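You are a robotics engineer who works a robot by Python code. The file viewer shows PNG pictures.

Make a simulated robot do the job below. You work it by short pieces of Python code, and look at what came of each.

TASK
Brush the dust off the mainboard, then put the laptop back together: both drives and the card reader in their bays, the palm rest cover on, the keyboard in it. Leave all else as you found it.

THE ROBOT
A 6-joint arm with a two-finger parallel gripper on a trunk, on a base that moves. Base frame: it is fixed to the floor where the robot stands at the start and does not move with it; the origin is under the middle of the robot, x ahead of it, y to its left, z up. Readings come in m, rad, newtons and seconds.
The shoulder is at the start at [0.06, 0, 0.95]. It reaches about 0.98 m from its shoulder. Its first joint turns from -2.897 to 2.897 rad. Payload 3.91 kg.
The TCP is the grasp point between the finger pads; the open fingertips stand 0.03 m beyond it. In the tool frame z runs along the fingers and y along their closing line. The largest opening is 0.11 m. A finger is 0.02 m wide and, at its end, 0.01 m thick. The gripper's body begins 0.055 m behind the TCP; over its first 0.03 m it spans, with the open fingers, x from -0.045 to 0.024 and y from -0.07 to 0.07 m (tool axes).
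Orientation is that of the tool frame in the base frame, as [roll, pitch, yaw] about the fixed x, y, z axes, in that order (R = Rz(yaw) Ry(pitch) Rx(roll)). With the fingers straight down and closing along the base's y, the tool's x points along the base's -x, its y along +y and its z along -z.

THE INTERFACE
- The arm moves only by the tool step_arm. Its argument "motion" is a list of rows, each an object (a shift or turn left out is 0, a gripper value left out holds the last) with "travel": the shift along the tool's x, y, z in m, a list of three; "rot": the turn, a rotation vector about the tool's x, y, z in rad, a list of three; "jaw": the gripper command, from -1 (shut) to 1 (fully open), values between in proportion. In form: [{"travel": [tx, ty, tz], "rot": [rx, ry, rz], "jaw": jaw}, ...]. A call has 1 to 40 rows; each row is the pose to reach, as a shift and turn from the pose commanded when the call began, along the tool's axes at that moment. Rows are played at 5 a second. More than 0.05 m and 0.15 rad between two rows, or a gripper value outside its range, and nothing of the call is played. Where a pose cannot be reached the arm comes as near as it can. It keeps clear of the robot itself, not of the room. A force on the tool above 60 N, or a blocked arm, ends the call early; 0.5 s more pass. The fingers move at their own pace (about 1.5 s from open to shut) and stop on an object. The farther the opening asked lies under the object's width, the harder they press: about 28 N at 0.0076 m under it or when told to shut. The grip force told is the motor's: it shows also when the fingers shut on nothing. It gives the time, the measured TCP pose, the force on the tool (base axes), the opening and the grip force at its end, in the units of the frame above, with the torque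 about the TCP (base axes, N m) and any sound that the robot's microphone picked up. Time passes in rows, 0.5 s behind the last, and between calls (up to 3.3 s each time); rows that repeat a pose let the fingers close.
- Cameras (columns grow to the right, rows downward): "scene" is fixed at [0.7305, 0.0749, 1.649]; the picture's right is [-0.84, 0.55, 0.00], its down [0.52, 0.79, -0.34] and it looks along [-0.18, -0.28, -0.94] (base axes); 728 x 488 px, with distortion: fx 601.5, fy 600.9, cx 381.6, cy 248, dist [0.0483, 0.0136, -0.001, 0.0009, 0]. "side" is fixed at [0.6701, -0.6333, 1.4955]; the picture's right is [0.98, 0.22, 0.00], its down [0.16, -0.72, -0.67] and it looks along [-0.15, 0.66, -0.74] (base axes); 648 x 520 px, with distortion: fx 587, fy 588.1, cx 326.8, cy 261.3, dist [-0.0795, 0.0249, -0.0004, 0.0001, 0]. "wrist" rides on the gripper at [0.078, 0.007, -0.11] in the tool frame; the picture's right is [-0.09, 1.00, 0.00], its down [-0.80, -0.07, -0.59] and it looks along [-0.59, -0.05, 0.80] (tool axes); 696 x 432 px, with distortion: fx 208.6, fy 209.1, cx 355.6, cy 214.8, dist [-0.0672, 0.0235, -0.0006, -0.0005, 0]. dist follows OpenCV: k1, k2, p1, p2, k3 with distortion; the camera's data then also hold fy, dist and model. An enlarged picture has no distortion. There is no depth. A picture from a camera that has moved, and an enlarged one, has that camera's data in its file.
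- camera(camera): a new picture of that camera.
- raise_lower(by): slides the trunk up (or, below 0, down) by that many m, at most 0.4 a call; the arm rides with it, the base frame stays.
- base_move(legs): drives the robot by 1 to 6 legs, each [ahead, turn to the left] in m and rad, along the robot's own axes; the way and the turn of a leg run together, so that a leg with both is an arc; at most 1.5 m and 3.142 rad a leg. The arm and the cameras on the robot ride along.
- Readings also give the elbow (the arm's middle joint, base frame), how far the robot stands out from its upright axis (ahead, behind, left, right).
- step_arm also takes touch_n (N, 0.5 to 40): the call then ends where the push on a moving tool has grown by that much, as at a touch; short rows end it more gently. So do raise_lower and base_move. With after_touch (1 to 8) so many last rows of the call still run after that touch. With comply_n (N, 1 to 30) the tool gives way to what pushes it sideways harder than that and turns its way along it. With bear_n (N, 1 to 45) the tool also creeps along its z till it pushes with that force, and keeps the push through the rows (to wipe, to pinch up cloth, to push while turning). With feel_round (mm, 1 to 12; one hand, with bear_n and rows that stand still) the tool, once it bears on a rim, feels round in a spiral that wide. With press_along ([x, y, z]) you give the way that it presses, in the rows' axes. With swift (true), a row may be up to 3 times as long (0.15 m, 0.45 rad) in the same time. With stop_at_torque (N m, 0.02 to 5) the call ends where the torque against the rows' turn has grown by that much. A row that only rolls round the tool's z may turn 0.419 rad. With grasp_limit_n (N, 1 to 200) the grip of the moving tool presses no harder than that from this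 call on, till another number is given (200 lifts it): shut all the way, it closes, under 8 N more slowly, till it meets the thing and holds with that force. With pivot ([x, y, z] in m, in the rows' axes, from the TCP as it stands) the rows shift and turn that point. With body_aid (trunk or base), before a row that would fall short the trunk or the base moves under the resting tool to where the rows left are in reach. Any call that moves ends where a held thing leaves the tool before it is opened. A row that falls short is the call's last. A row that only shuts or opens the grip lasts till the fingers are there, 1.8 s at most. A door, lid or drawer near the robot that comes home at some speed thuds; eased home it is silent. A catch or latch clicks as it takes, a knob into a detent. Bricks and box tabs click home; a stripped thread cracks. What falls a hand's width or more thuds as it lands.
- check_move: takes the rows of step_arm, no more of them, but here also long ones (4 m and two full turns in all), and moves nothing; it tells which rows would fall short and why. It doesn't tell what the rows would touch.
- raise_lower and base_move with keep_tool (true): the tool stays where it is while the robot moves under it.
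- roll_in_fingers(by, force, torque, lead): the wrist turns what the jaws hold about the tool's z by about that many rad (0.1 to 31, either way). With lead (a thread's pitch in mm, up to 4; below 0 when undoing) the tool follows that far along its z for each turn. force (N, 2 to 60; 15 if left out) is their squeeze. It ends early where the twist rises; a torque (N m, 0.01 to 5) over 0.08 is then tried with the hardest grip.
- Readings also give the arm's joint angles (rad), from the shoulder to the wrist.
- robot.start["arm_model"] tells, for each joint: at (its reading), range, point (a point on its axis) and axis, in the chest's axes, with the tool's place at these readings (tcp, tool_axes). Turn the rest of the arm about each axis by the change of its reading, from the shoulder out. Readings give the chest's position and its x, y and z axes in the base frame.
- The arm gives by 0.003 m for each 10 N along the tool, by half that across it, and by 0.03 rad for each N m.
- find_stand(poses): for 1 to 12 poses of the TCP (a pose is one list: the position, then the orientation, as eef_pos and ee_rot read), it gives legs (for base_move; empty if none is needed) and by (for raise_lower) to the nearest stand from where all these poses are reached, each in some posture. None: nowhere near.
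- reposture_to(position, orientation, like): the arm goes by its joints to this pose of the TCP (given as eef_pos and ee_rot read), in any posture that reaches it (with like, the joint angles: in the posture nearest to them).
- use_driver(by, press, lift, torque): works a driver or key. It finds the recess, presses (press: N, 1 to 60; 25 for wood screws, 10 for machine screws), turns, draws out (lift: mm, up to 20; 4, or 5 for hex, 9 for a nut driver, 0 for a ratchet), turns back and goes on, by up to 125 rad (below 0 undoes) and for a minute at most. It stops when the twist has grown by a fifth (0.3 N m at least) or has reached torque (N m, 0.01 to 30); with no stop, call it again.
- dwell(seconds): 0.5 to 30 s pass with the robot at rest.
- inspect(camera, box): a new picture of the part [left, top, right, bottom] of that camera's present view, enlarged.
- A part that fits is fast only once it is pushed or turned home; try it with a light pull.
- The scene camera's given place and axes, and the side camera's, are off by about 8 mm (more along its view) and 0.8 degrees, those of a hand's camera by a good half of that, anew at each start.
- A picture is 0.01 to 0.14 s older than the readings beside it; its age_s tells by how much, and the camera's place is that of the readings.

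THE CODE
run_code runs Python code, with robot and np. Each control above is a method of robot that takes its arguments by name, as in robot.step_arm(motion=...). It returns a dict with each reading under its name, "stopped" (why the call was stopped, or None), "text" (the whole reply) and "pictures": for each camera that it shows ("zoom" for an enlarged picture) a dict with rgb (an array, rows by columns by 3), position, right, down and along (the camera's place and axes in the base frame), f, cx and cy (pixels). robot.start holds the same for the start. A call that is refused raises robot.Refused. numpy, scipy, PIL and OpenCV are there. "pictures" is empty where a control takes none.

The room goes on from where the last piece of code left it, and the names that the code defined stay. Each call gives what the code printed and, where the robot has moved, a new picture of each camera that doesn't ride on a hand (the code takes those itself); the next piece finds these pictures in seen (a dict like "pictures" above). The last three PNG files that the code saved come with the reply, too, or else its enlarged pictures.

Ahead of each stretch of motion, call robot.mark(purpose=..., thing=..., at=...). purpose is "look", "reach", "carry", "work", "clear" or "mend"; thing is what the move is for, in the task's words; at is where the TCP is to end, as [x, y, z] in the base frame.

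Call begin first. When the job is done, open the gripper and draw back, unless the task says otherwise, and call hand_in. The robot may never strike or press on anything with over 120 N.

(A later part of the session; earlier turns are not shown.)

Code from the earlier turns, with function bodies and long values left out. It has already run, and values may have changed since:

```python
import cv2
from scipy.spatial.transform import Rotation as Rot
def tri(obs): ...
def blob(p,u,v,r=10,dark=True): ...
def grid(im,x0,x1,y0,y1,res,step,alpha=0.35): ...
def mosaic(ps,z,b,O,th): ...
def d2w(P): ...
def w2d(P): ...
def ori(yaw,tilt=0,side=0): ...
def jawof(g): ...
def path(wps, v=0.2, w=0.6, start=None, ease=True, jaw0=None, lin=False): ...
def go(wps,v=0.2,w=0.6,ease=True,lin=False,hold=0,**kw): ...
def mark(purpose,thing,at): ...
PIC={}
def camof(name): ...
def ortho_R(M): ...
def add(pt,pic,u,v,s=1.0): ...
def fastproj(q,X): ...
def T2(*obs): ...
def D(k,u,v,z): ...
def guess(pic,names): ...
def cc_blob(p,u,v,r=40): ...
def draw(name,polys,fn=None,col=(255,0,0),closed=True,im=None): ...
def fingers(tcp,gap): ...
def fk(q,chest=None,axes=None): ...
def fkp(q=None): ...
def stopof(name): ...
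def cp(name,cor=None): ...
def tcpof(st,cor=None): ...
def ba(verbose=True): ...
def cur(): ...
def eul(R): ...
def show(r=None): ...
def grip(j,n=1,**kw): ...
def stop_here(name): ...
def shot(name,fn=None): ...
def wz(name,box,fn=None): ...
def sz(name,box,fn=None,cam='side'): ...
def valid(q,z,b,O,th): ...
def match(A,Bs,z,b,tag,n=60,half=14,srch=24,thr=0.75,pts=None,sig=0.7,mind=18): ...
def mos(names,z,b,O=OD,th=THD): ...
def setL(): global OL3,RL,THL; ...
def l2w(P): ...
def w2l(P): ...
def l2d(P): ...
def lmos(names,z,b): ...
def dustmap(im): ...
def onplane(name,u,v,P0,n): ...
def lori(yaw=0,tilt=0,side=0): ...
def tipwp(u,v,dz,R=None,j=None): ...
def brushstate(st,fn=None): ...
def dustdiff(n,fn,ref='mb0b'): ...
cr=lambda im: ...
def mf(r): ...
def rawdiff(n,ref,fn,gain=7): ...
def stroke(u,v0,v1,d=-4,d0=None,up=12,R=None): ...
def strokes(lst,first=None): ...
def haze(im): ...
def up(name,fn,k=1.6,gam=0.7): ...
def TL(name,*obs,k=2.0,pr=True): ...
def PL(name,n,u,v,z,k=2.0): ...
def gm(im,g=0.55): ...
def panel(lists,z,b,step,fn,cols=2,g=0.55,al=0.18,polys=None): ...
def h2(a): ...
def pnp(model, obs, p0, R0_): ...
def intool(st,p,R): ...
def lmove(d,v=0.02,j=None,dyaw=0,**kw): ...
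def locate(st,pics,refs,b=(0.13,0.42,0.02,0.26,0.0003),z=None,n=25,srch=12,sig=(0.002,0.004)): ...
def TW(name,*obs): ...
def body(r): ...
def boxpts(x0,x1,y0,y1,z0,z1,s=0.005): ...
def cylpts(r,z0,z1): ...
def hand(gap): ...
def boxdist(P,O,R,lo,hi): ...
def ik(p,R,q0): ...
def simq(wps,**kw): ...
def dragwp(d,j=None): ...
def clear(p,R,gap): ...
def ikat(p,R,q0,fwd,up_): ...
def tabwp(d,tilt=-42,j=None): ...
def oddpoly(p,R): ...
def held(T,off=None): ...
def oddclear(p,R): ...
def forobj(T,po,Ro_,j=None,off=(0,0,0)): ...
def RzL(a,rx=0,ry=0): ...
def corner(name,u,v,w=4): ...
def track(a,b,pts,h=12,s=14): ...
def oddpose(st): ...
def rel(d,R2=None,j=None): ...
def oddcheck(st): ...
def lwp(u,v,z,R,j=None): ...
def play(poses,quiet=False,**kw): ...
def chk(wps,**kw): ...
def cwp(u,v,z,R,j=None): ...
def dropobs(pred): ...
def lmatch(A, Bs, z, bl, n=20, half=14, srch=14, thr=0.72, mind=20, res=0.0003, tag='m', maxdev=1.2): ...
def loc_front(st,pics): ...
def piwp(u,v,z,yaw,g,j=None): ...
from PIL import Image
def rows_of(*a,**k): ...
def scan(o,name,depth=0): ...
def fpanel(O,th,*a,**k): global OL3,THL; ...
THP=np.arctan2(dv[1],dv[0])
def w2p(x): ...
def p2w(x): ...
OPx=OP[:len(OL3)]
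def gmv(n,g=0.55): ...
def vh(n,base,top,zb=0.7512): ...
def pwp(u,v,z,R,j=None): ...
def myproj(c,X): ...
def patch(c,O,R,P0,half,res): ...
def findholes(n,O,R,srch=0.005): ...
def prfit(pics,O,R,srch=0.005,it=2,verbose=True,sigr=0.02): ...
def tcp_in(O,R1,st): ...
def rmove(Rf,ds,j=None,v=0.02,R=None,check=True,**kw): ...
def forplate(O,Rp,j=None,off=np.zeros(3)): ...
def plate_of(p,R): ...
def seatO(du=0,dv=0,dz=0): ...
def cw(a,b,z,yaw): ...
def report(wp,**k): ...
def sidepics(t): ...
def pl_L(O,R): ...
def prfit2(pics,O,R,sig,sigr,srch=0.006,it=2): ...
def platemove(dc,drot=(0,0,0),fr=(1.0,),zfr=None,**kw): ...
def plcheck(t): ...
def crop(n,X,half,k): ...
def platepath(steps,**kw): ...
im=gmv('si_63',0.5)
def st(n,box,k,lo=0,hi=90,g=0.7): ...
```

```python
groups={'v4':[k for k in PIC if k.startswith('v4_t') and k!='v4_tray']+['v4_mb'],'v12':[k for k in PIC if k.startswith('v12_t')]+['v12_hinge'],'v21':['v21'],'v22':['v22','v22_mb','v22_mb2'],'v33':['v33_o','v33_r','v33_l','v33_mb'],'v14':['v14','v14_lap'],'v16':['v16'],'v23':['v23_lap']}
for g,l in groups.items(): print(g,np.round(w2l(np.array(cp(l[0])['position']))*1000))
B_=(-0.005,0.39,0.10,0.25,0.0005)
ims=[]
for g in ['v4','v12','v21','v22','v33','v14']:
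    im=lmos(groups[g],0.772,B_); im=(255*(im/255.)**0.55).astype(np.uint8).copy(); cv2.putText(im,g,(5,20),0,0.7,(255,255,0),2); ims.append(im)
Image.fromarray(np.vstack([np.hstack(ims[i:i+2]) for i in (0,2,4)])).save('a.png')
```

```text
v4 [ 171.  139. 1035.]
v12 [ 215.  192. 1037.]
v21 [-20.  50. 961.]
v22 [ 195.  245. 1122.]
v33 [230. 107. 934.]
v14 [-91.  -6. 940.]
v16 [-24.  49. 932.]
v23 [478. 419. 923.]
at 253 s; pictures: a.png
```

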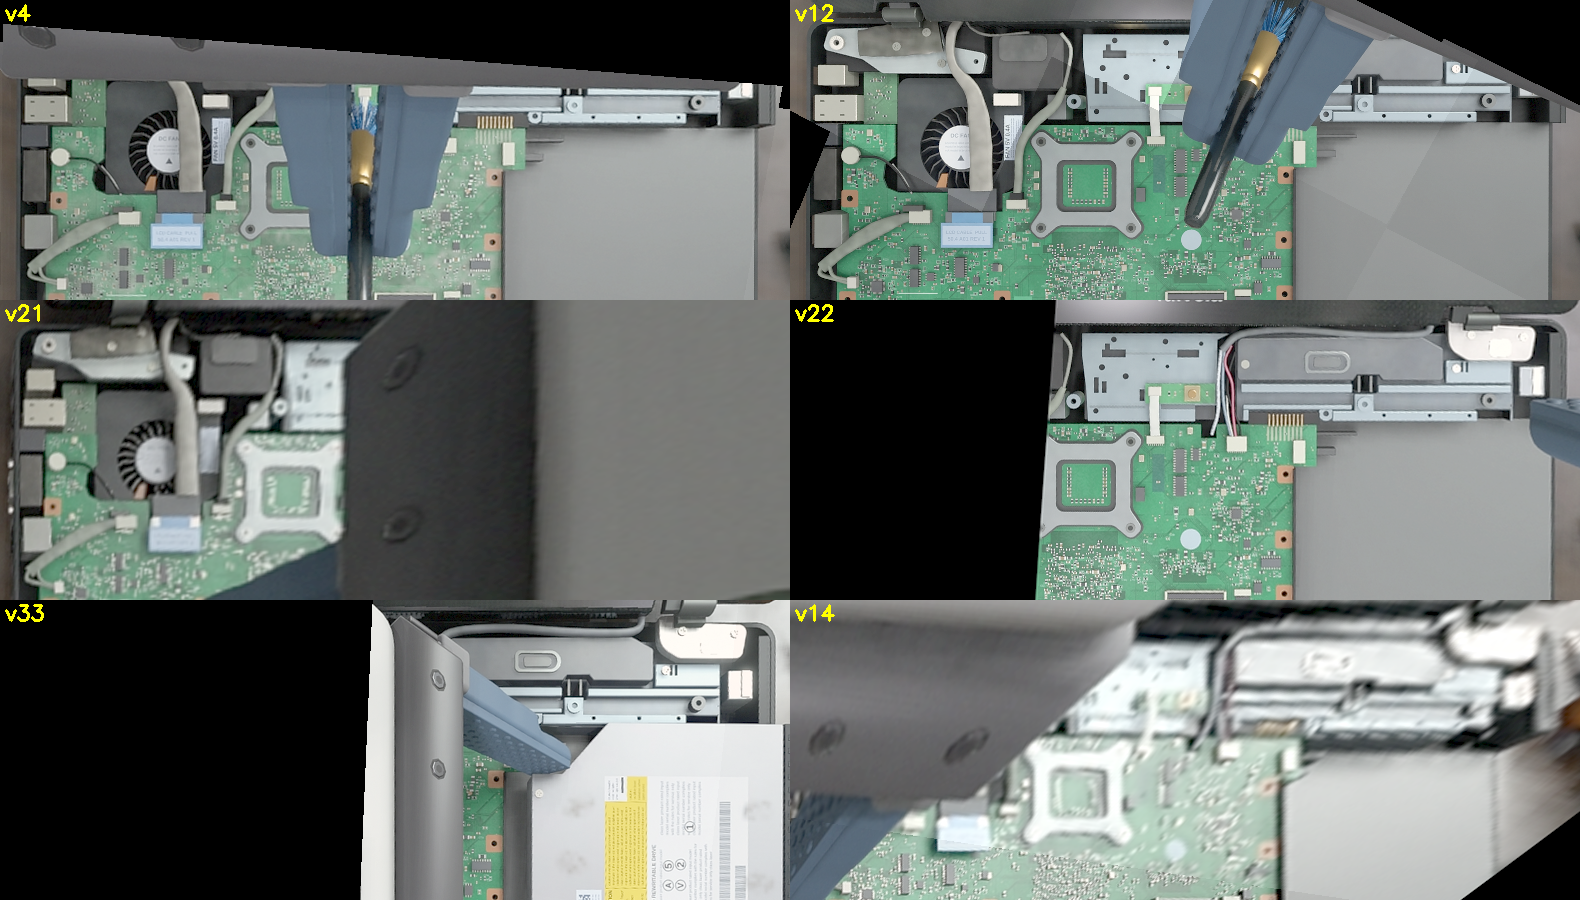

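```python
def lpatch(n,u,v,z,half=5,res=0.25):
    c=cp(n); g=np.arange(-half,half+1e-6,res); U,V=np.meshgrid(g,g)
    X=np.asarray(l2w(np.array([0,0,0.])))+np.stack([(u+U.ravel())/1000,(v+V.ravel())/1000,np.full(U.size,z/1000)],1)@RL.T
    px,zz=myproj(c,X); H,W=c['rgb'].shape[:2]
    if (zz<=0).any() or px.min()<1 or px[:,0].max()>W-2 or px[:,1].max()>H-2: return None
    im=cv2.remap((c['rgb'].astype(np.float32).mean(2)/255)**0.5,px[:,0].reshape(U.shape).astype(np.float32),px[:,1].reshape(U.shape).astype(np.float32),cv2.INTER_LINEAR)
    im=cv2.GaussianBlur(im,(0,0),1.2); im=im-im.mean(); return im/ (np.linalg.norm(im)+1e-9)
def height(u,v,As,Bs,half=5):
    out=[]
    for A in As:
        cA=np.array(w2l(np.array(cp(A)['position'])))*1000
        if lpatch(A,u,v,772,half) is None: continue
        for B in Bs:
            best=(-1,0)
            for z in np.arange(764,782,0.2):
                t=(cA[2]-z)/(cA[2]-772); uu=cA[0]+(u-cA[0])*t; vv=cA[1]+(v-cA[1])*t
                a=lpatch(A,uu,vv,z,half); b=lpatch(B,uu,vv,z,half)
                if a is None or b is None: continue
                best=max(best,(float((a*b).sum()),float(z)))
            if best[0]>0.55: out.append((B,round(best[1],1),round(best[0],2)))
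        break
    return out
SB=['si_52L','si_54','si_56','si_rr','si_rl','v21']
for nm,u,v in [('Lhinge insert',18,229),('Lhinge screw',48,227),('Lhinge hole',88,219),('usb1',15,196),('port',14,212),('rj45',14,135),('lcd tab',84,133),('lcd cable',88,190),('lcd cable2',77,225),('fan',75,172),('cpu screw',120,136),('cpu screw2',165,178),('spk',115,226),('cable L',30,137),('coin',24,172),('plate',165,225)]:
    print(nm,height(u,v,groups['v12'],SB))
for nm,u,v in [('Rhinge screw',360,232),('Rhinge scr2',335,234),('boss',344,199),('clip',365,208),('latch',264,219),('cable R',260,234),('wires',215,215),('pwr btn',196,203),('white ribbon',177,190),('gold',241,190)]:
    print(nm,height(u,v,['v22_mb','v22_mb2','v22'],['si_52L','si_56','si_rr','v33_o','v33_r']))
```

```text
Lhinge insert [('si_52L', 772.2, 0.59), ('si_rl', 771.6, 0.59)]
Lhinge screw [('si_52L', 774.0, 0.91), ('v21', 773.6, 0.6)]
Lhinge hole [('si_52L', 770.8, 0.89)]
usb1 [('si_rl', 770.8, 0.95)]
port [('si_52L', 770.8, 0.93), ('si_rl', 770.6, 0.95)]
rj45 [('si_54', 770.6, 0.84)]
lcd tab [('si_54', 771.0, 0.98), ('si_rl', 771.0, 0.98), ('v21', 769.6, 0.83)]
lcd cable [('si_52L', 771.2, 0.84), ('si_rl', 771.0, 0.62), ('v21', 771.0, 0.74)]
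lcd cable2 [('si_52L', 772.8, 0.81), ('v21', 774.8, 0.7)]
fan [('si_rl', 765.4, 0.96), ('v21', 764.6, 0.93)]
cpu screw [('si_rl', 769.4, 0.81)]
cpu screw2 [('si_52L', 769.6, 0.84)]
spk [('si_52L', 772.8, 0.99), ('si_rl', 775.4, 0.84), ('v21', 771.0, 0.86)]
cable L [('si_54', 771.4, 0.75), ('v21', 767.4, 0.58)]
coin [('si_54', 769.6, 0.94), ('si_rl', 769.6, 0.93), ('v21', 769.0, 0.85)]
plate [('si_52L', 769.0, 0.93), ('v21', 767.8, 0.76)]
Rhinge screw [('si_52L', 773.4, 0.9), ('si_rr', 773.6, 0.86), ('v33_o', 773.8, 0.88)]
Rhinge scr2 [('si_52L', 773.6, 0.92), ('si_56', 773.4, 0.91), ('si_rr', 773.4, 0.9), ('v33_o', 773.6, 0.94)]
boss [('si_52L', 777.4, 0.76), ('si_56', 777.4, 0.73), ('si_rr', 766.4, 0.7), ('v33_o', 767.4, 0.64)]
clip [('si_52L', 770.6, 0.88), ('si_56', 770.6, 0.88), ('si_rr', 770.4, 0.89)]
latch [('si_52L', 773.0, 0.56), ('v33_o', 773.0, 0.82)]
cable R [('si_52L', 766.6, 0.75), ('si_56', 766.6, 0.73), ('v33_o', 766.0, 0.82)]
wires [('si_52L', 771.8, 0.77)]
pwr btn []
white ribbon [('si_52L', 770.4, 0.66)]
gold []
at 253 s; pictures: none, as the robot has not moved
```

```python
r=platepath([((0.2,3.2,-0.4),(0.1,0,0))],v=0.005,touch_n=3,lin=True)
print(RL.T@np.array(r['wrist_force']),RL.T@np.array(r['ft_torque']))
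O5,R5=plcheck('68')
```

```text
every row is in reach
t 254.8 cmd [0.341  0.0889 0.8031] [97.7  0.2 -0.1] | fk [0.341  0.0889 0.8031] [97.7  0.2 -0.1] | read [0.3419 0.0884 0.802 ] 
   F [-0.4 -1.9 -0.9] T [-0.02  0.21  0.11] gap 0.1004 grip 28.2 q [-0.354, 0.904, 0.0, 1.806, 0.003, 0.428, -0.686] stop: stopped in row 6: the force on the tool changed by as much as was asked; the commanded pose now lies on the row's line, as far along as the tool got ["stopped in row 6: the force on the tool changed by as much as was asked; the commanded pose now lies on the row's line, as far along as the tool got"]
[-0.6453 -1.8121 -0.9   ] [0.0093 0.2119 0.11  ]
20 obs rms px 0.19
in hand (array([194.81,  57.74,  29.93]), array([-0.42,  0.24, -0.02]))
fk (array([190.25, 115.96, 773.8 ]), array([ 0.49, -0.04, -0.16]))
28 obs rms px 0.17 shift [ 0.28  0.4  -0.16] [-0.1  -0.01 -0.05]
side (array([192.03, 116.06, 773.65]), array([ 0.4 , -0.05, -0.21]))
at 255 s; pictures: scene, side, c.png, a.png, b.png
```

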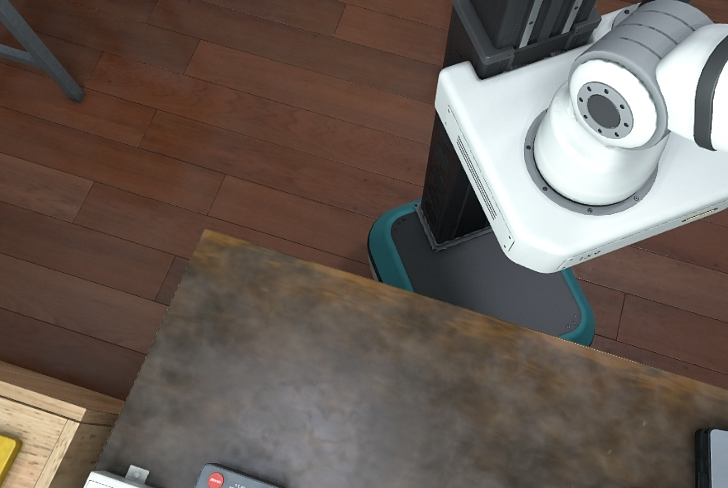

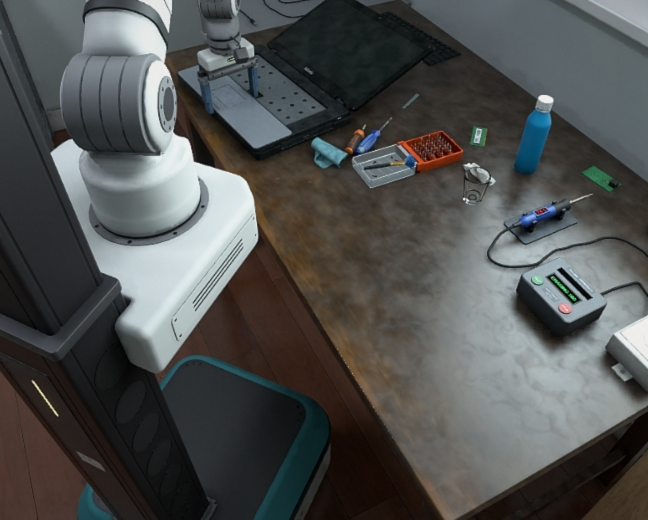

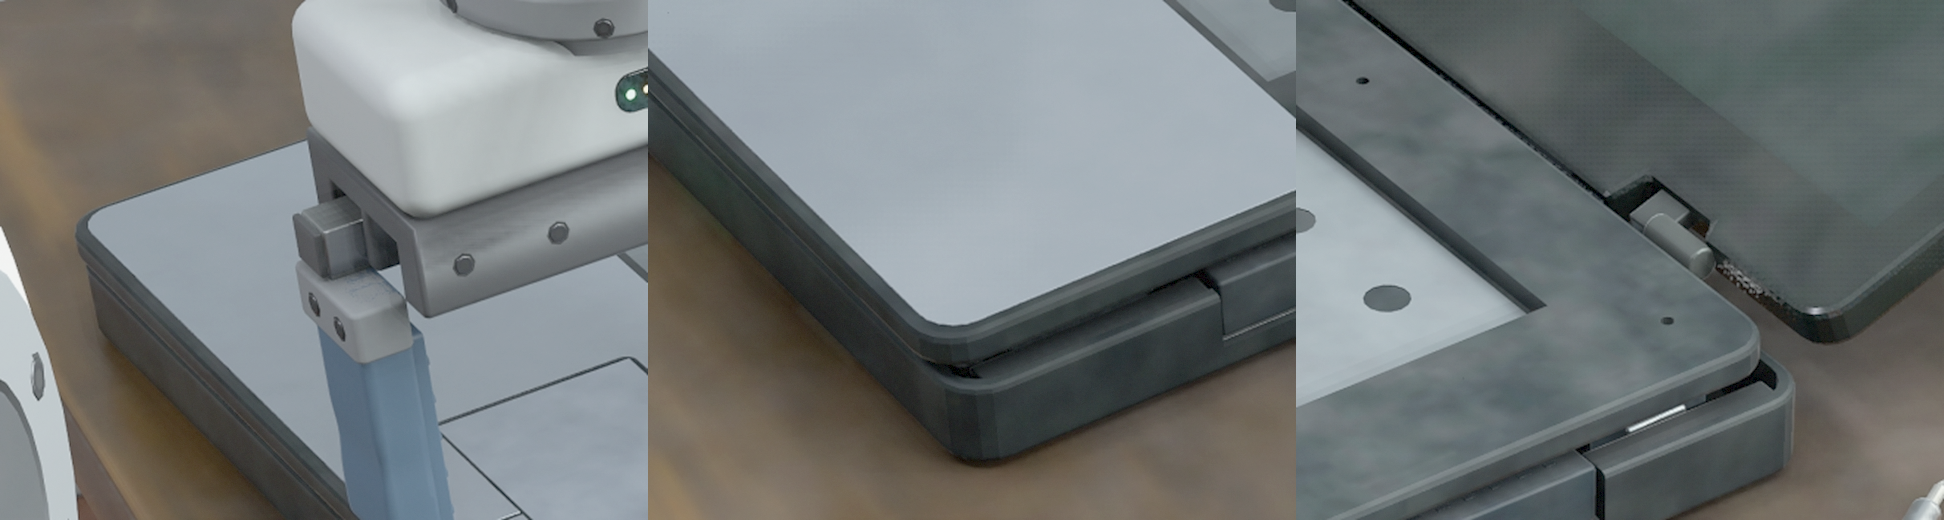

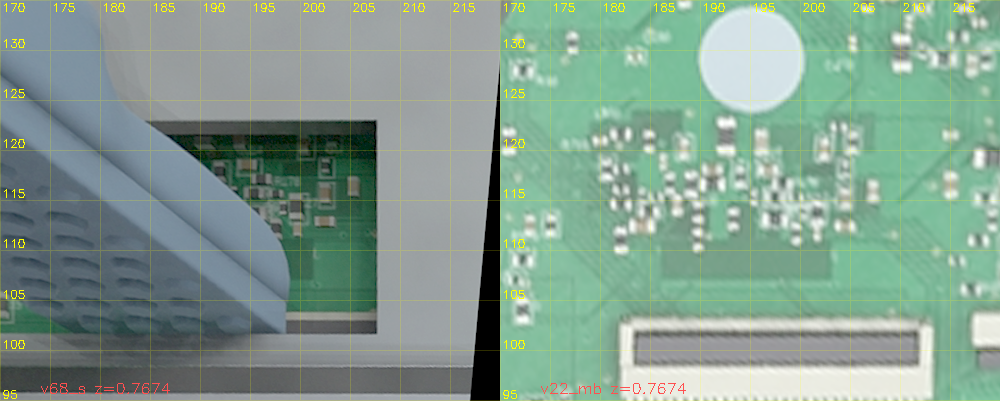

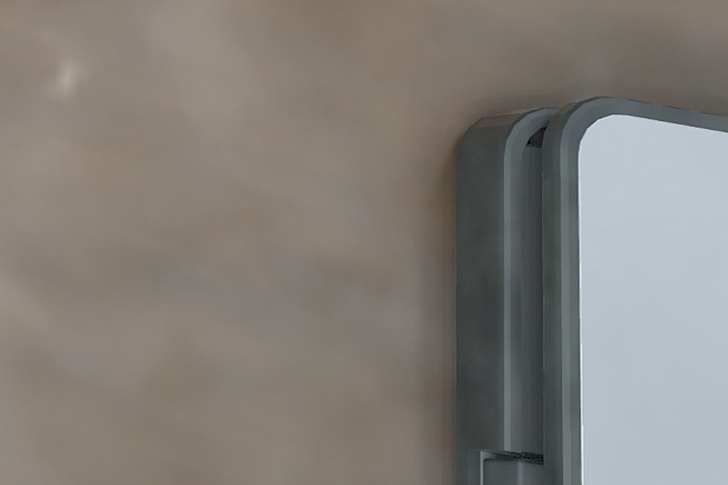

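```python
mark('work','palm rest cover',l2d(np.array([0.194,0.048,0.801])))
r=platepath([((0.2,-0.3,-1.5),(0.1,0,0.08)),((0.2,-0.3,-8),(0.2,0,0.08))],v=0.006,touch_n=12,lin=True)
print(RL.T@np.array(r['wrist_force']),RL.T@np.array(r['ft_torque']))
O5,R5=plcheck('69')
```

```text
every row is in reach
t 256.7 cmd [0.3416 0.0882 0.8024] [97.8  0.2 -0.3] | fk [0.3416 0.0882 0.8024] [97.8  0.2 -0.3] | read [0.3423 0.0894 0.8006] 
   F [1.5 0.6 0.8] T [-0.02  0.01 -0.01] gap 0.1004 grip 27.6 q [-0.356, 0.904, 0.0, 1.81, -0.003, 0.422, -0.679] stop: stopped in row 7: the force on the tool changed by as much as was asked; the commanded pose now lies on the row's line, as far along as the tool got ["stopped in row 7: the force on the tool changed by as much as was asked; the commanded pose now lies on the row's line, as far along as the tool got"]
[1.5727 0.356  0.8   ] [-0.0209  0.008  -0.01  ]
21 obs rms px 0.22
in hand (array([194.86,  57.74,  29.92]), array([-0.44,  0.32, -0.01]))
fk (array([190.66, 115.22, 773.32]), array([ 0.7 , -0.12, -0.14]))
28 obs rms px 0.18 shift [ 0.39  1.14 -0.1 ] [-0.04  0.03 -0.07]
side (array([192.55, 116.06, 773.21]), array([ 0.66, -0.09, -0.21]))
at 257 s; pictures: scene, side, c.png, a.png, b.png
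```

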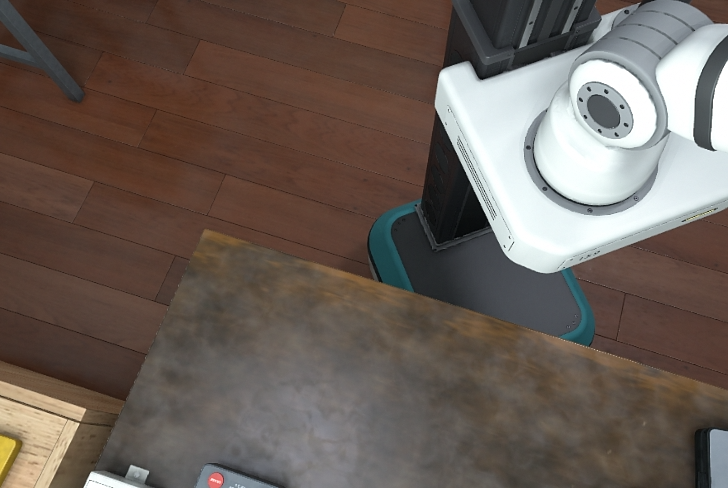

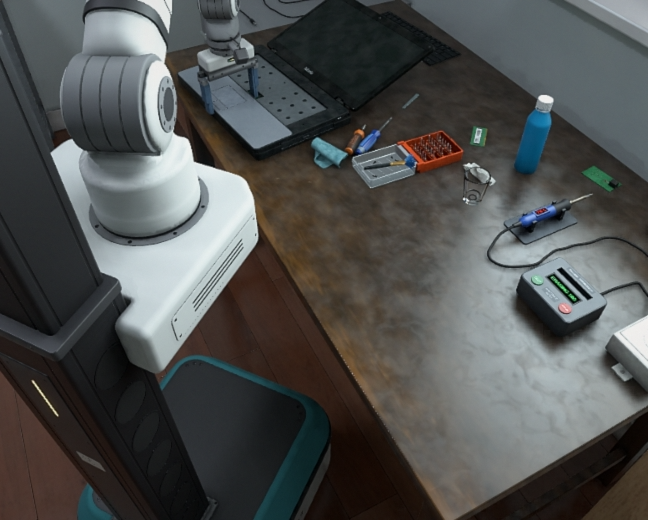

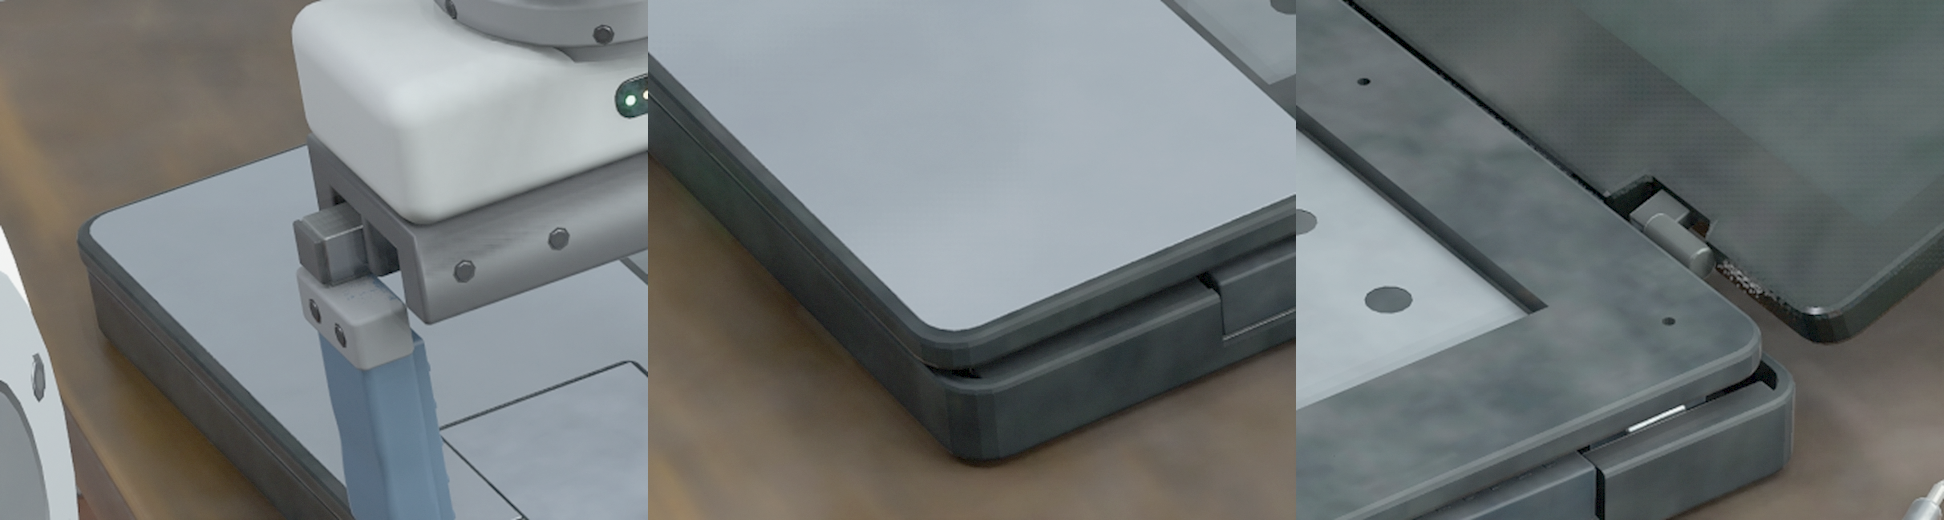

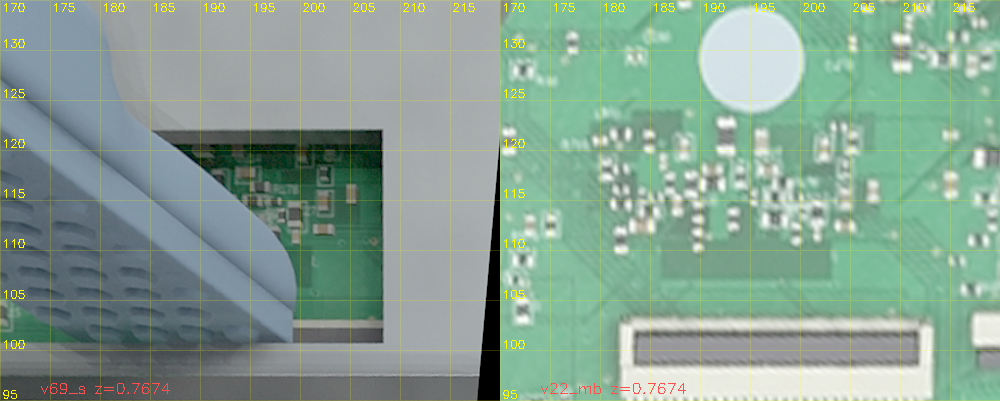

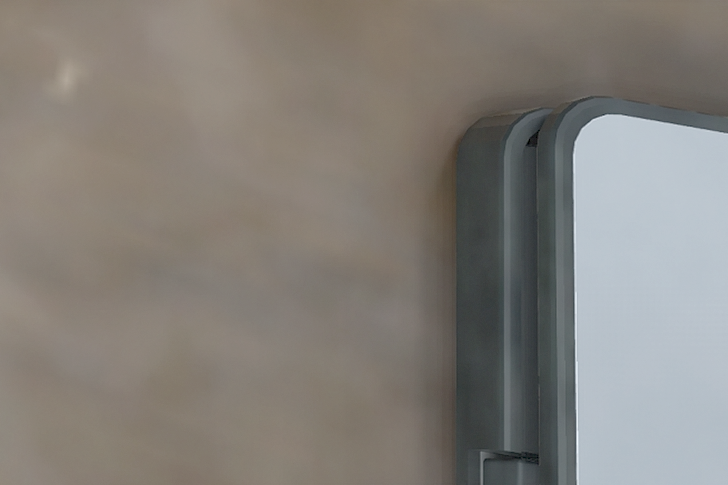

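```python
mark('clear','palm rest cover',l2d(np.array([0.194,0.05,0.825])))
r=grip(jawof(0.109))
OFFL=np.array([1.8,0.0,0.0]); R9=lori(90)
c=w2l(cur()[0])*1000+OFFL; print(c)
J=jawof(0.109)
w=[lwp(c[0],c[1],c[2]+14,R9,J),lwp(c[0],c[1]+8,c[2]+28,R9,0.8),lwp(193,100,838,R9,-0.3),lwp(192.5,135,828,R9,-1),lwp(192.5,140,813,R9,-1)]
mark('reach','palm rest cover',lwp(192.5,140,807,R9)[0])
if chk(w):
    r=go(w,v=0.07)
    shot('v70'); wz('v70_a',[200,40,520,230],'a.png'); wz('v70_c',[380,0,680,190]); wz('v70_d',[60,0,360,190])
    sp=sidepics('70')
    O6,R6=prfit2(sp,O5,R5,(0.003,0.003,0.0005),(0.003,0.003,0.003)); print('side',pl_L(O6,R6))
    O7,R7=prfit(['v70','v70_a','v70_c','v70_d'],O6,R6); print('wrist',pl_L(O7,R7),tcp_in(O7,R7,'v70'))
    Image.fromarray(np.hstack([gmv('si_70_fl'),gmv('si_70_fr'),gmv('si_70_rr')])).save('c.png')
    up('v70','b.png',1.6)
```

```text
t 257.6 cmd [0.3416 0.0882 0.8024] [97.8  0.2 -0.3] | fk [0.3426 0.088  0.8017] [98.3  0.1  0.2] | read [0.3427 0.0887 0.8014] 
   F [ 0.3 -0.5  0.1] T [-0.01  0.01  0.02] gap 0.1087 grip 0.0 q [-0.353, 0.906, 0.0, 1.808, 0.01, 0.429, -0.703] stop: None ['mean force: [0.08, -0.07, 0.2]']
[194.5872  46.5947 802.4057]
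every row is in reach
t 260.3 cmd [0.3266 0.1804 0.813 ] [97.9  0.   0. ] | fk [0.3264 0.1817 0.8103] [98.3 -0.3  0.7] | read [0.3272 0.1819 0.809 ] 
   F [0.5 0.6 0.2] T [-0.01  0.02  0.01] gap 0.0002 grip 22.2 q [-0.232, 0.988, 0.0, 1.553, 0.009, 0.613, -0.822] stop: None []
27 obs rms px 0.2 shift [-0.04 -0.02  0.01] [-0.05  0.04  0.01]
side (array([192.5 , 116.04, 773.22]), array([ 0.6 , -0.05, -0.2 ]))
21 obs rms px 0.17
wrist (array([190.54, 116.19, 772.87]), array([ 0.71, -0.26, -0.18])) (array([192.69, 151.63,  37.16]), array([-1.44, -0.01,  0.54]))
at 260 s; pictures: scene, side, a.png, c.png, b.png
```

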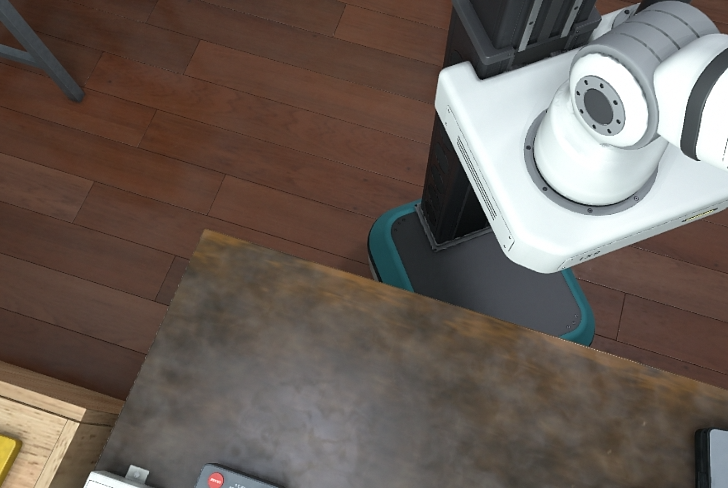

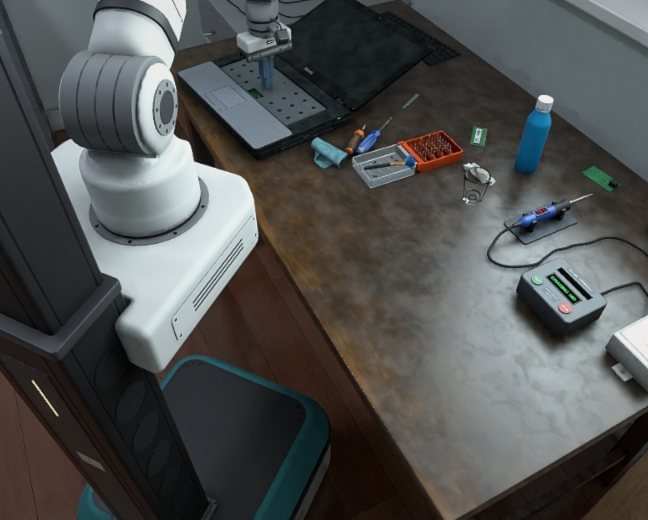

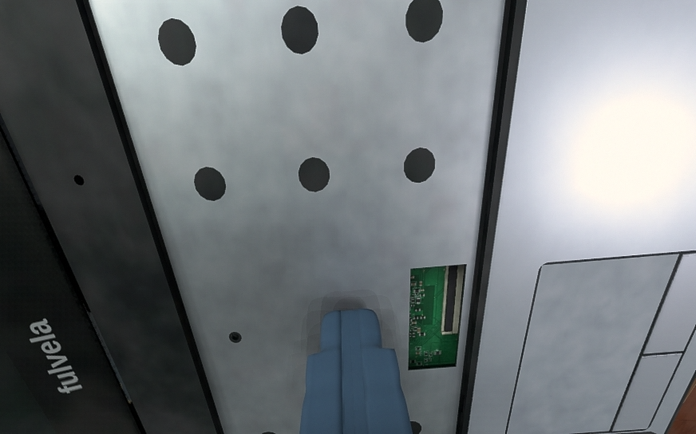

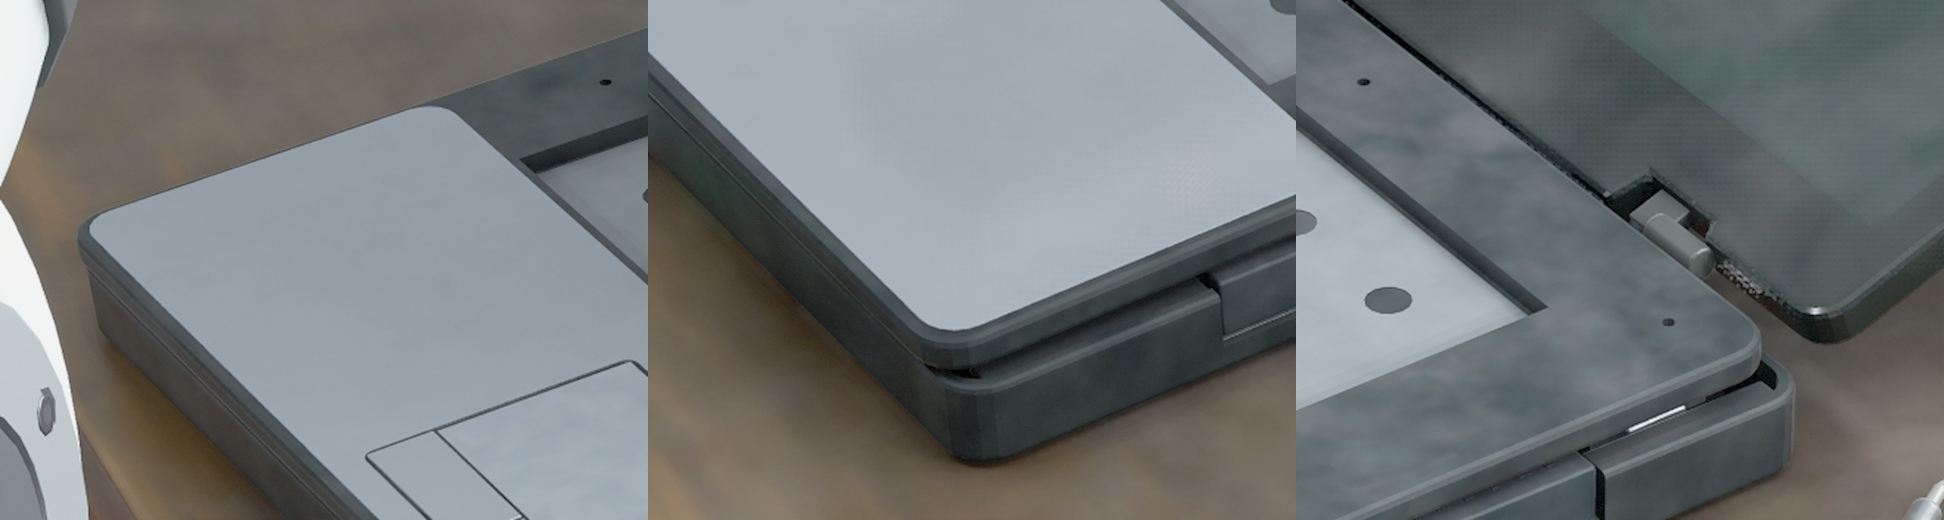

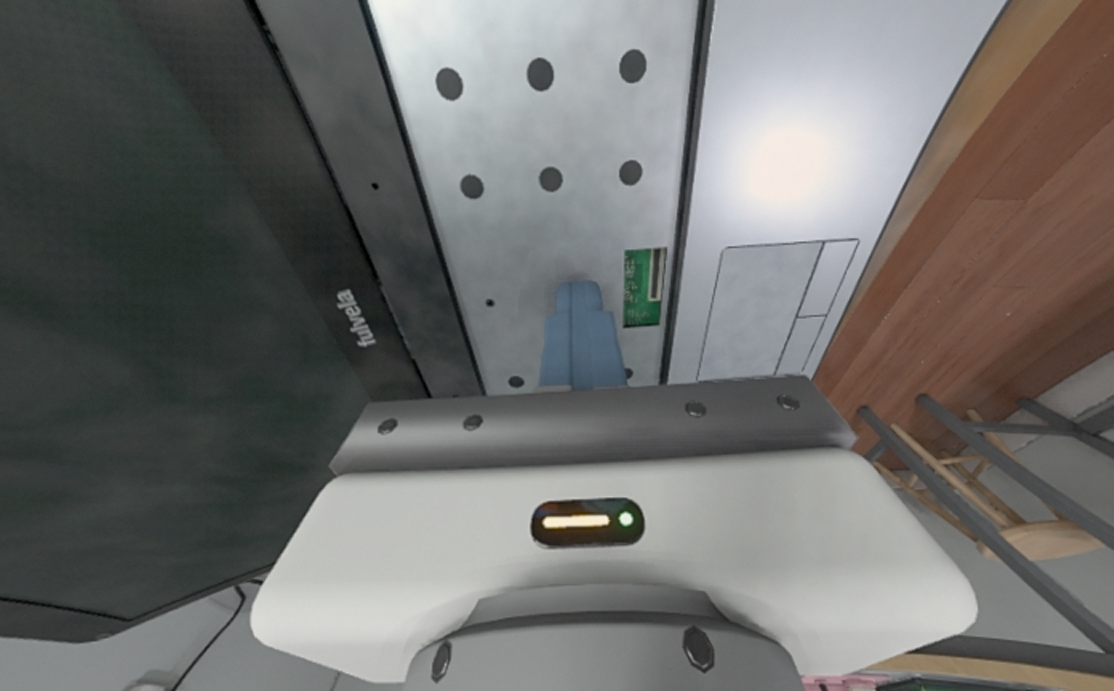

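```python
mark('work','palm rest cover',lwp(192.5,140,805,R9)[0])
r=lmove([0,0,-17],v=0.008,touch_n=28)
def plcheck2(t,O,R):
    sp=sidepics(t)
    O6,R6=prfit2(sp,O,R,(0.003,0.003,0.001),(0.005,0.005,0.005)); print('side',pl_L(O6,R6))
    shot('v'+t); wz('v%s_a'%t,[200,40,520,230],'a.png')
    Image.fromarray(np.hstack([gmv('si_%s_fl'%t),gmv('si_%s_fr'%t),gmv('si_%s_rr'%t)])).save('c.png')
    Image.fromarray(gmv('sc_'+t,0.55)).save('b.png')
    return O6,R6
O6,R6=plcheck2('71',O6,R6)
```

```text
t 263.4 cmd [0.3266 0.1804 0.796 ] [97.9  0.   0. ] | fk [0.3265 0.1806 0.8047] [98.3 -0.1  0.5] | read [0.3266 0.1813 0.8048] 
   F [ 4.3 -3.9 27.2] T [-0.04 -0.1   0.  ] gap 0.0002 grip 21.7 q [-0.234, 1.0, 0.0, 1.548, 0.009, 0.604, -0.82] stop: None []
26 obs rms px 0.2 shift [-0.02  0.01 -0.08] [ 0.02 -0.01  0.  ]
side (array([192.49, 116.05, 773.14]), array([ 0.62, -0.07, -0.2 ]))
at 263 s; pictures: scene, side, a.png, c.png, b.png
```

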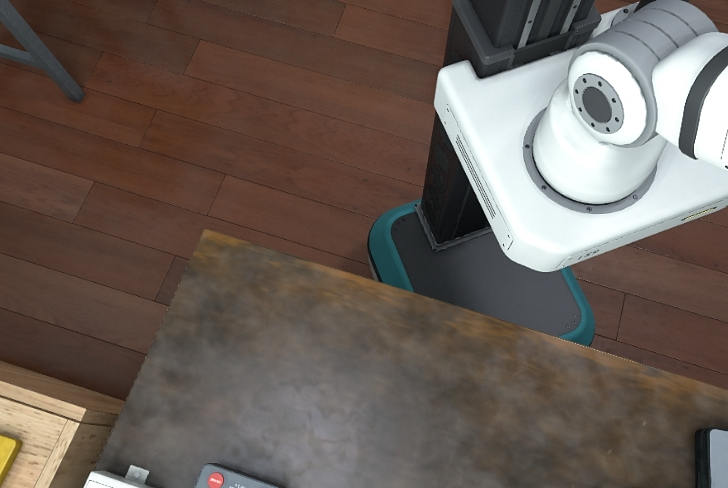

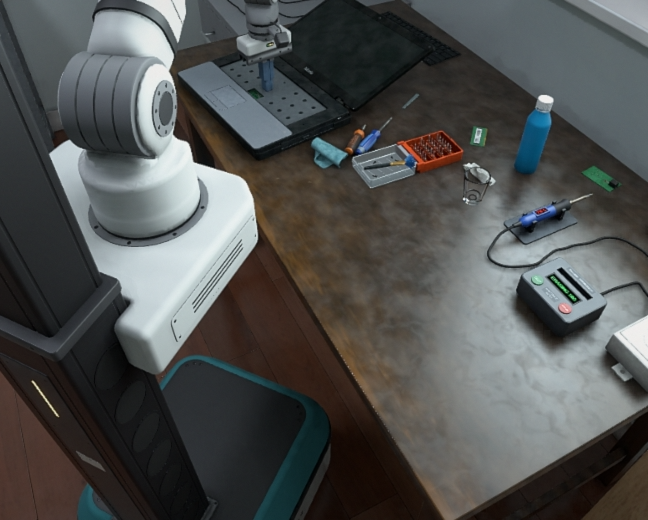

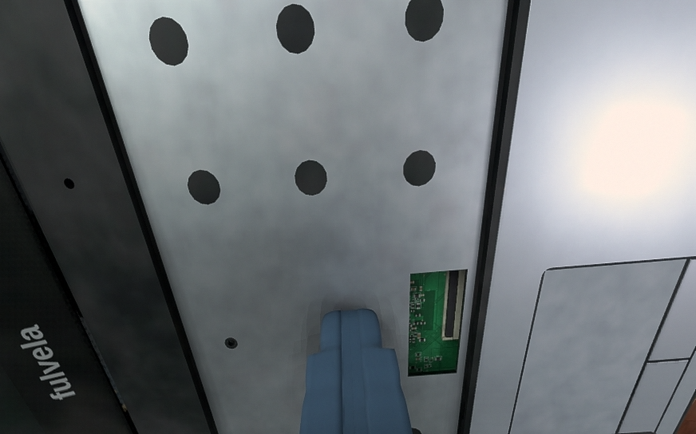

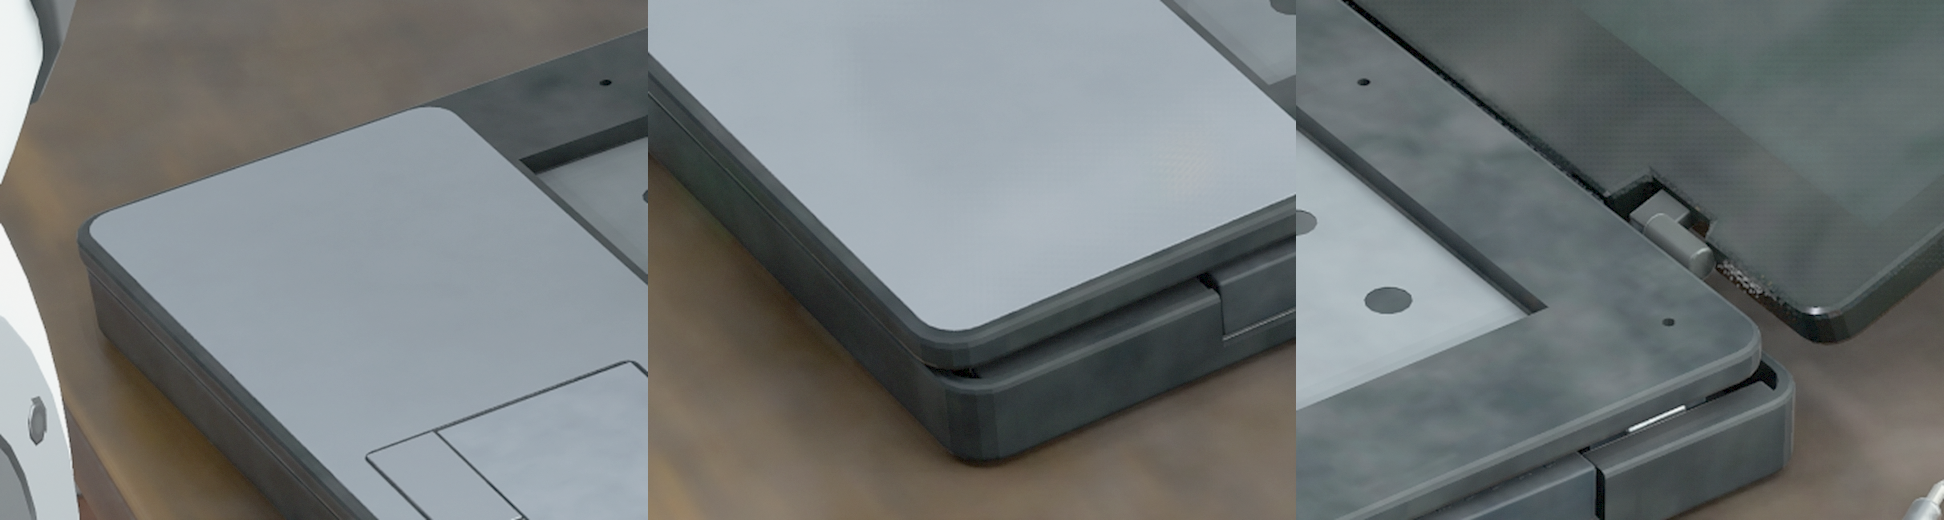

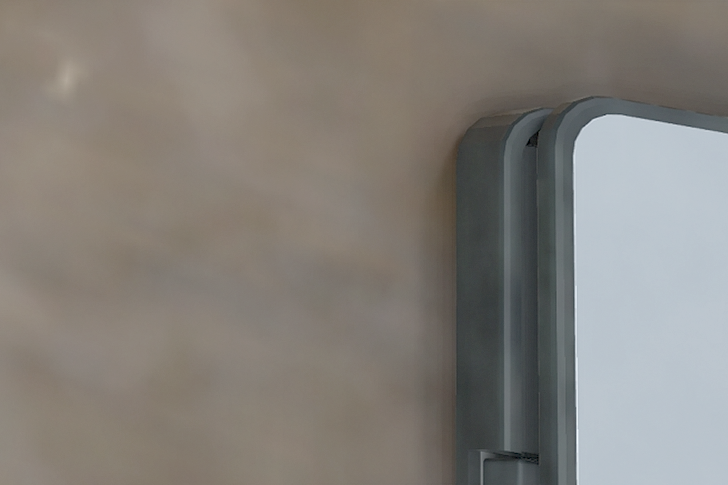

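```python
wz('v71_c',[380,0,680,190]); wz('v71_d',[60,0,360,190]); wz('v71_f',[320,150,420,220],'a.png')
O7,R7=prfit(['v71','v71_a','v71_c','v71_d'],O6,R6); print('wrist',pl_L(O7,R7),tcp_in(O7,R7,'v71'))
sz('si_71_r1',[262,118,312,158]); sz('si_71_r2',[310,95,360,135]); sz('si_71_f1',[200,95,250,135]); sz('si_71_f2',[170,62,220,102])
Image.fromarray(np.vstack([np.hstack([st('si_71_r1',(0,0,648,520),1.3,hi=90),st('si_71_r2',(0,0,648,520),1.3,hi=90)]),np.hstack([st('si_71_f1',(0,0,648,520),1.3,hi=90),st('si_71_f2',(0,0,648,520),1.3,hi=90)])])).save('b.png')
```

```text
21 obs rms px 0.18
wrist (array([190.36, 115.93, 771.76]), array([ 0.69, -0.26, -0.16])) (array([192.75, 150.67,  32.6 ]), array([-1.22,  0.17,  0.52]))
at 263 s; pictures: a.png, b.png
```

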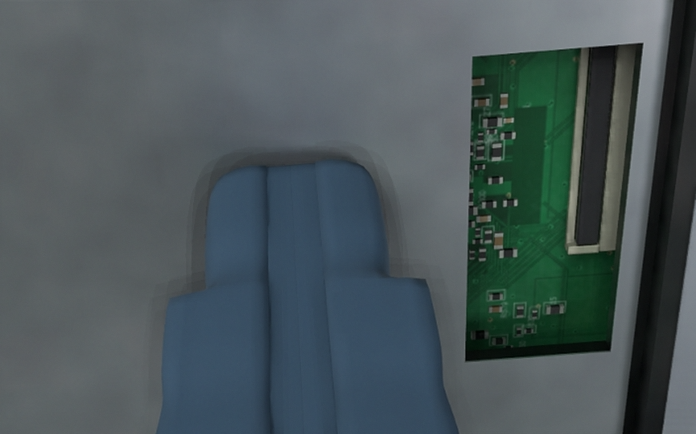

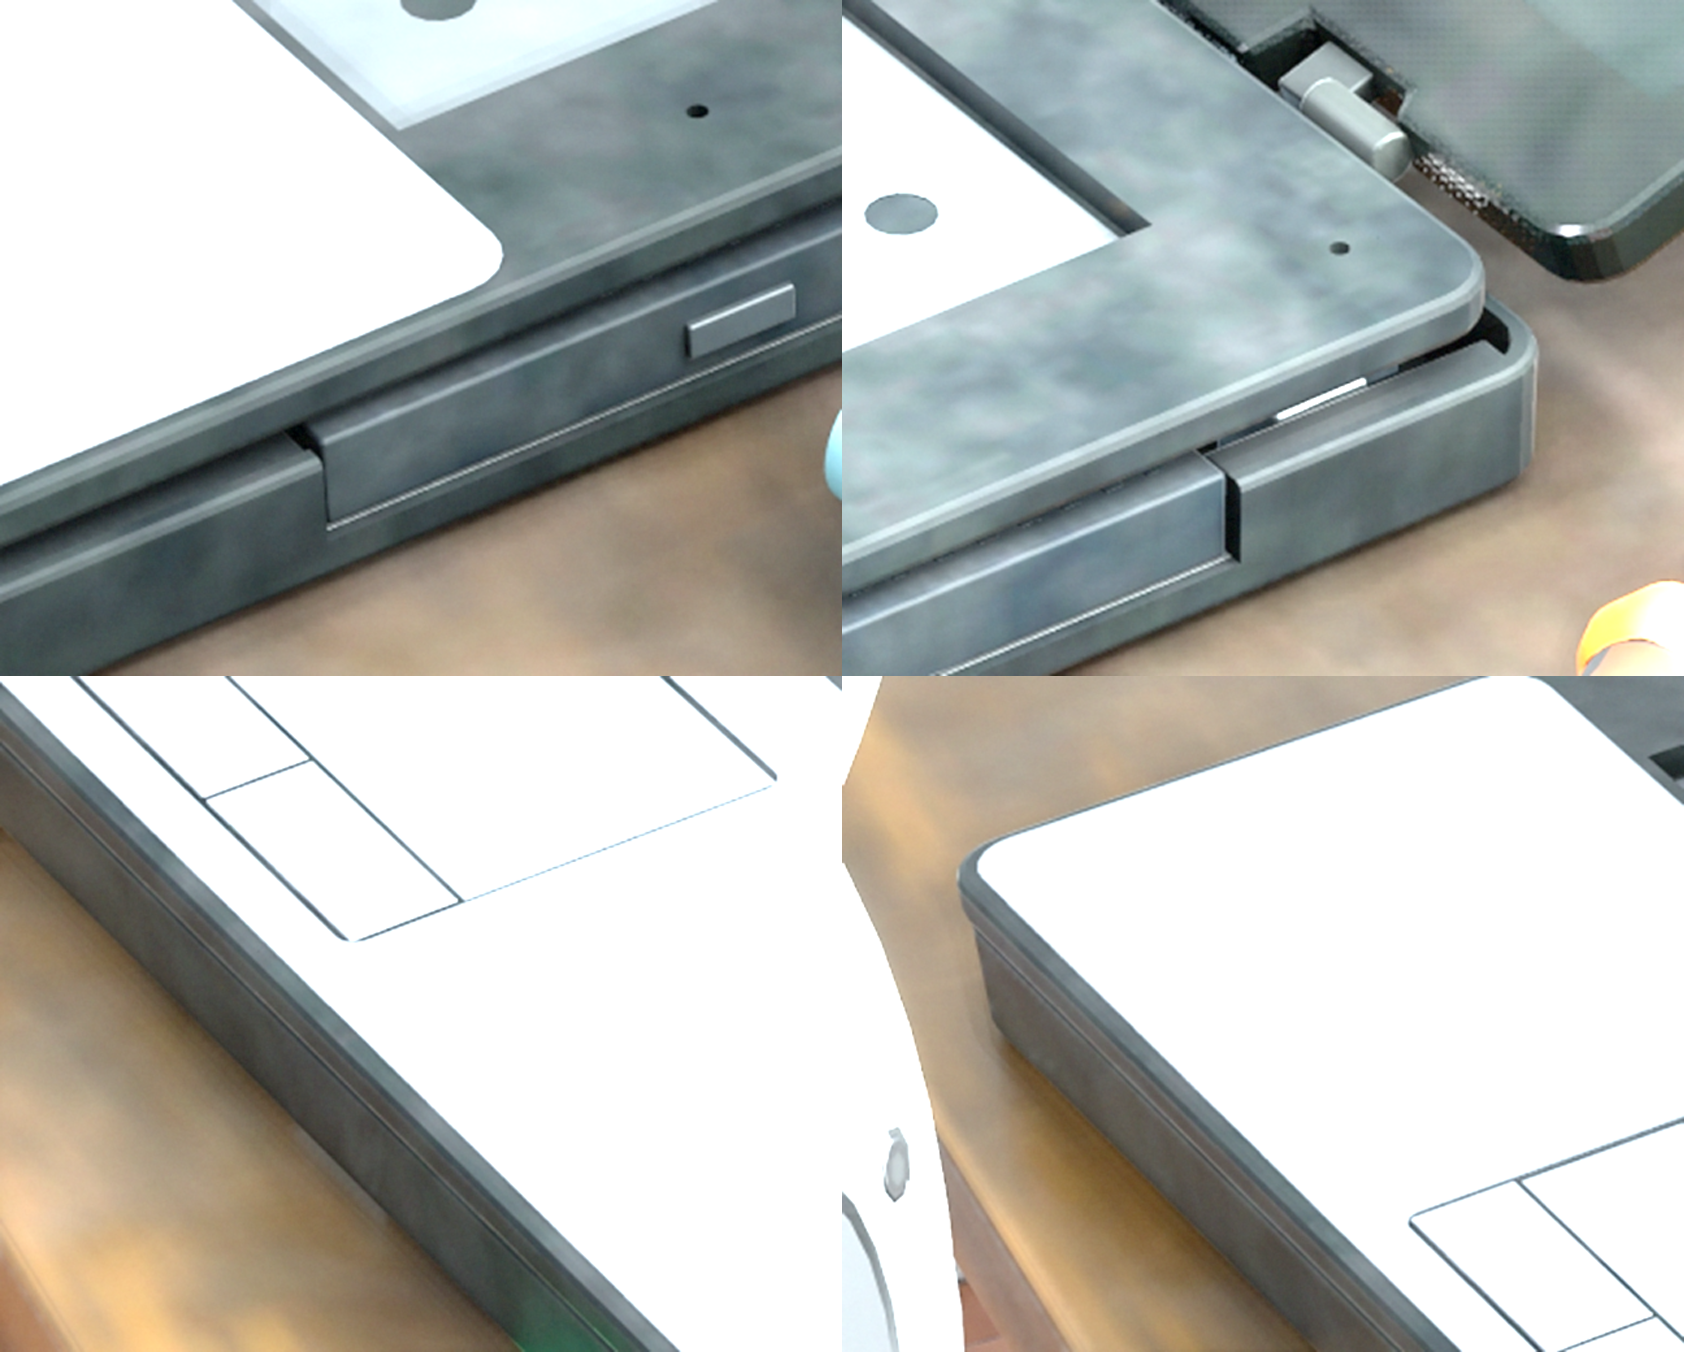

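```python
def rot_ortho(names,z,b,g=0.5):
    im=lmos(names,z,b); im=(255*np.clip(im/110.,0,1)**0.8).astype(np.uint8); return im
b=(0.355,0.395,-0.01,0.25,0.00016)
ims=[]
for names,z in [(['si_71_fr','si_71_rr','si_71_r1','si_71_r2'],0.770),(['si_64_fr','si_64_rr','si_59','si_rr'],0.770),(['sc_71'],0.770)]:
    im=rot_ortho(names,z,b).copy()
    for u in range(355,396,5):
        x=int((u-355)/0.16); cv2.line(im,(x,0),(x,im.shape[0]),(255,255,0) if u%10==0 else (120,120,0),1)
    im=np.ascontiguousarray(np.rot90(im,-1))
    for u in range(360,396,10): cv2.putText(im,str(u),(2,int((u-355)/0.16)-2),0,0.45,(255,80,80),1)
    for v in range(0,250,20): cv2.putText(im,str(v),(int((v+10)/0.16),12),0,0.45,(255,80,80),1)
    ims.append(im)
Image.fromarray(np.vstack(ims)).save('a.png')
```

```text
at 263 s; pictures: a.png
```

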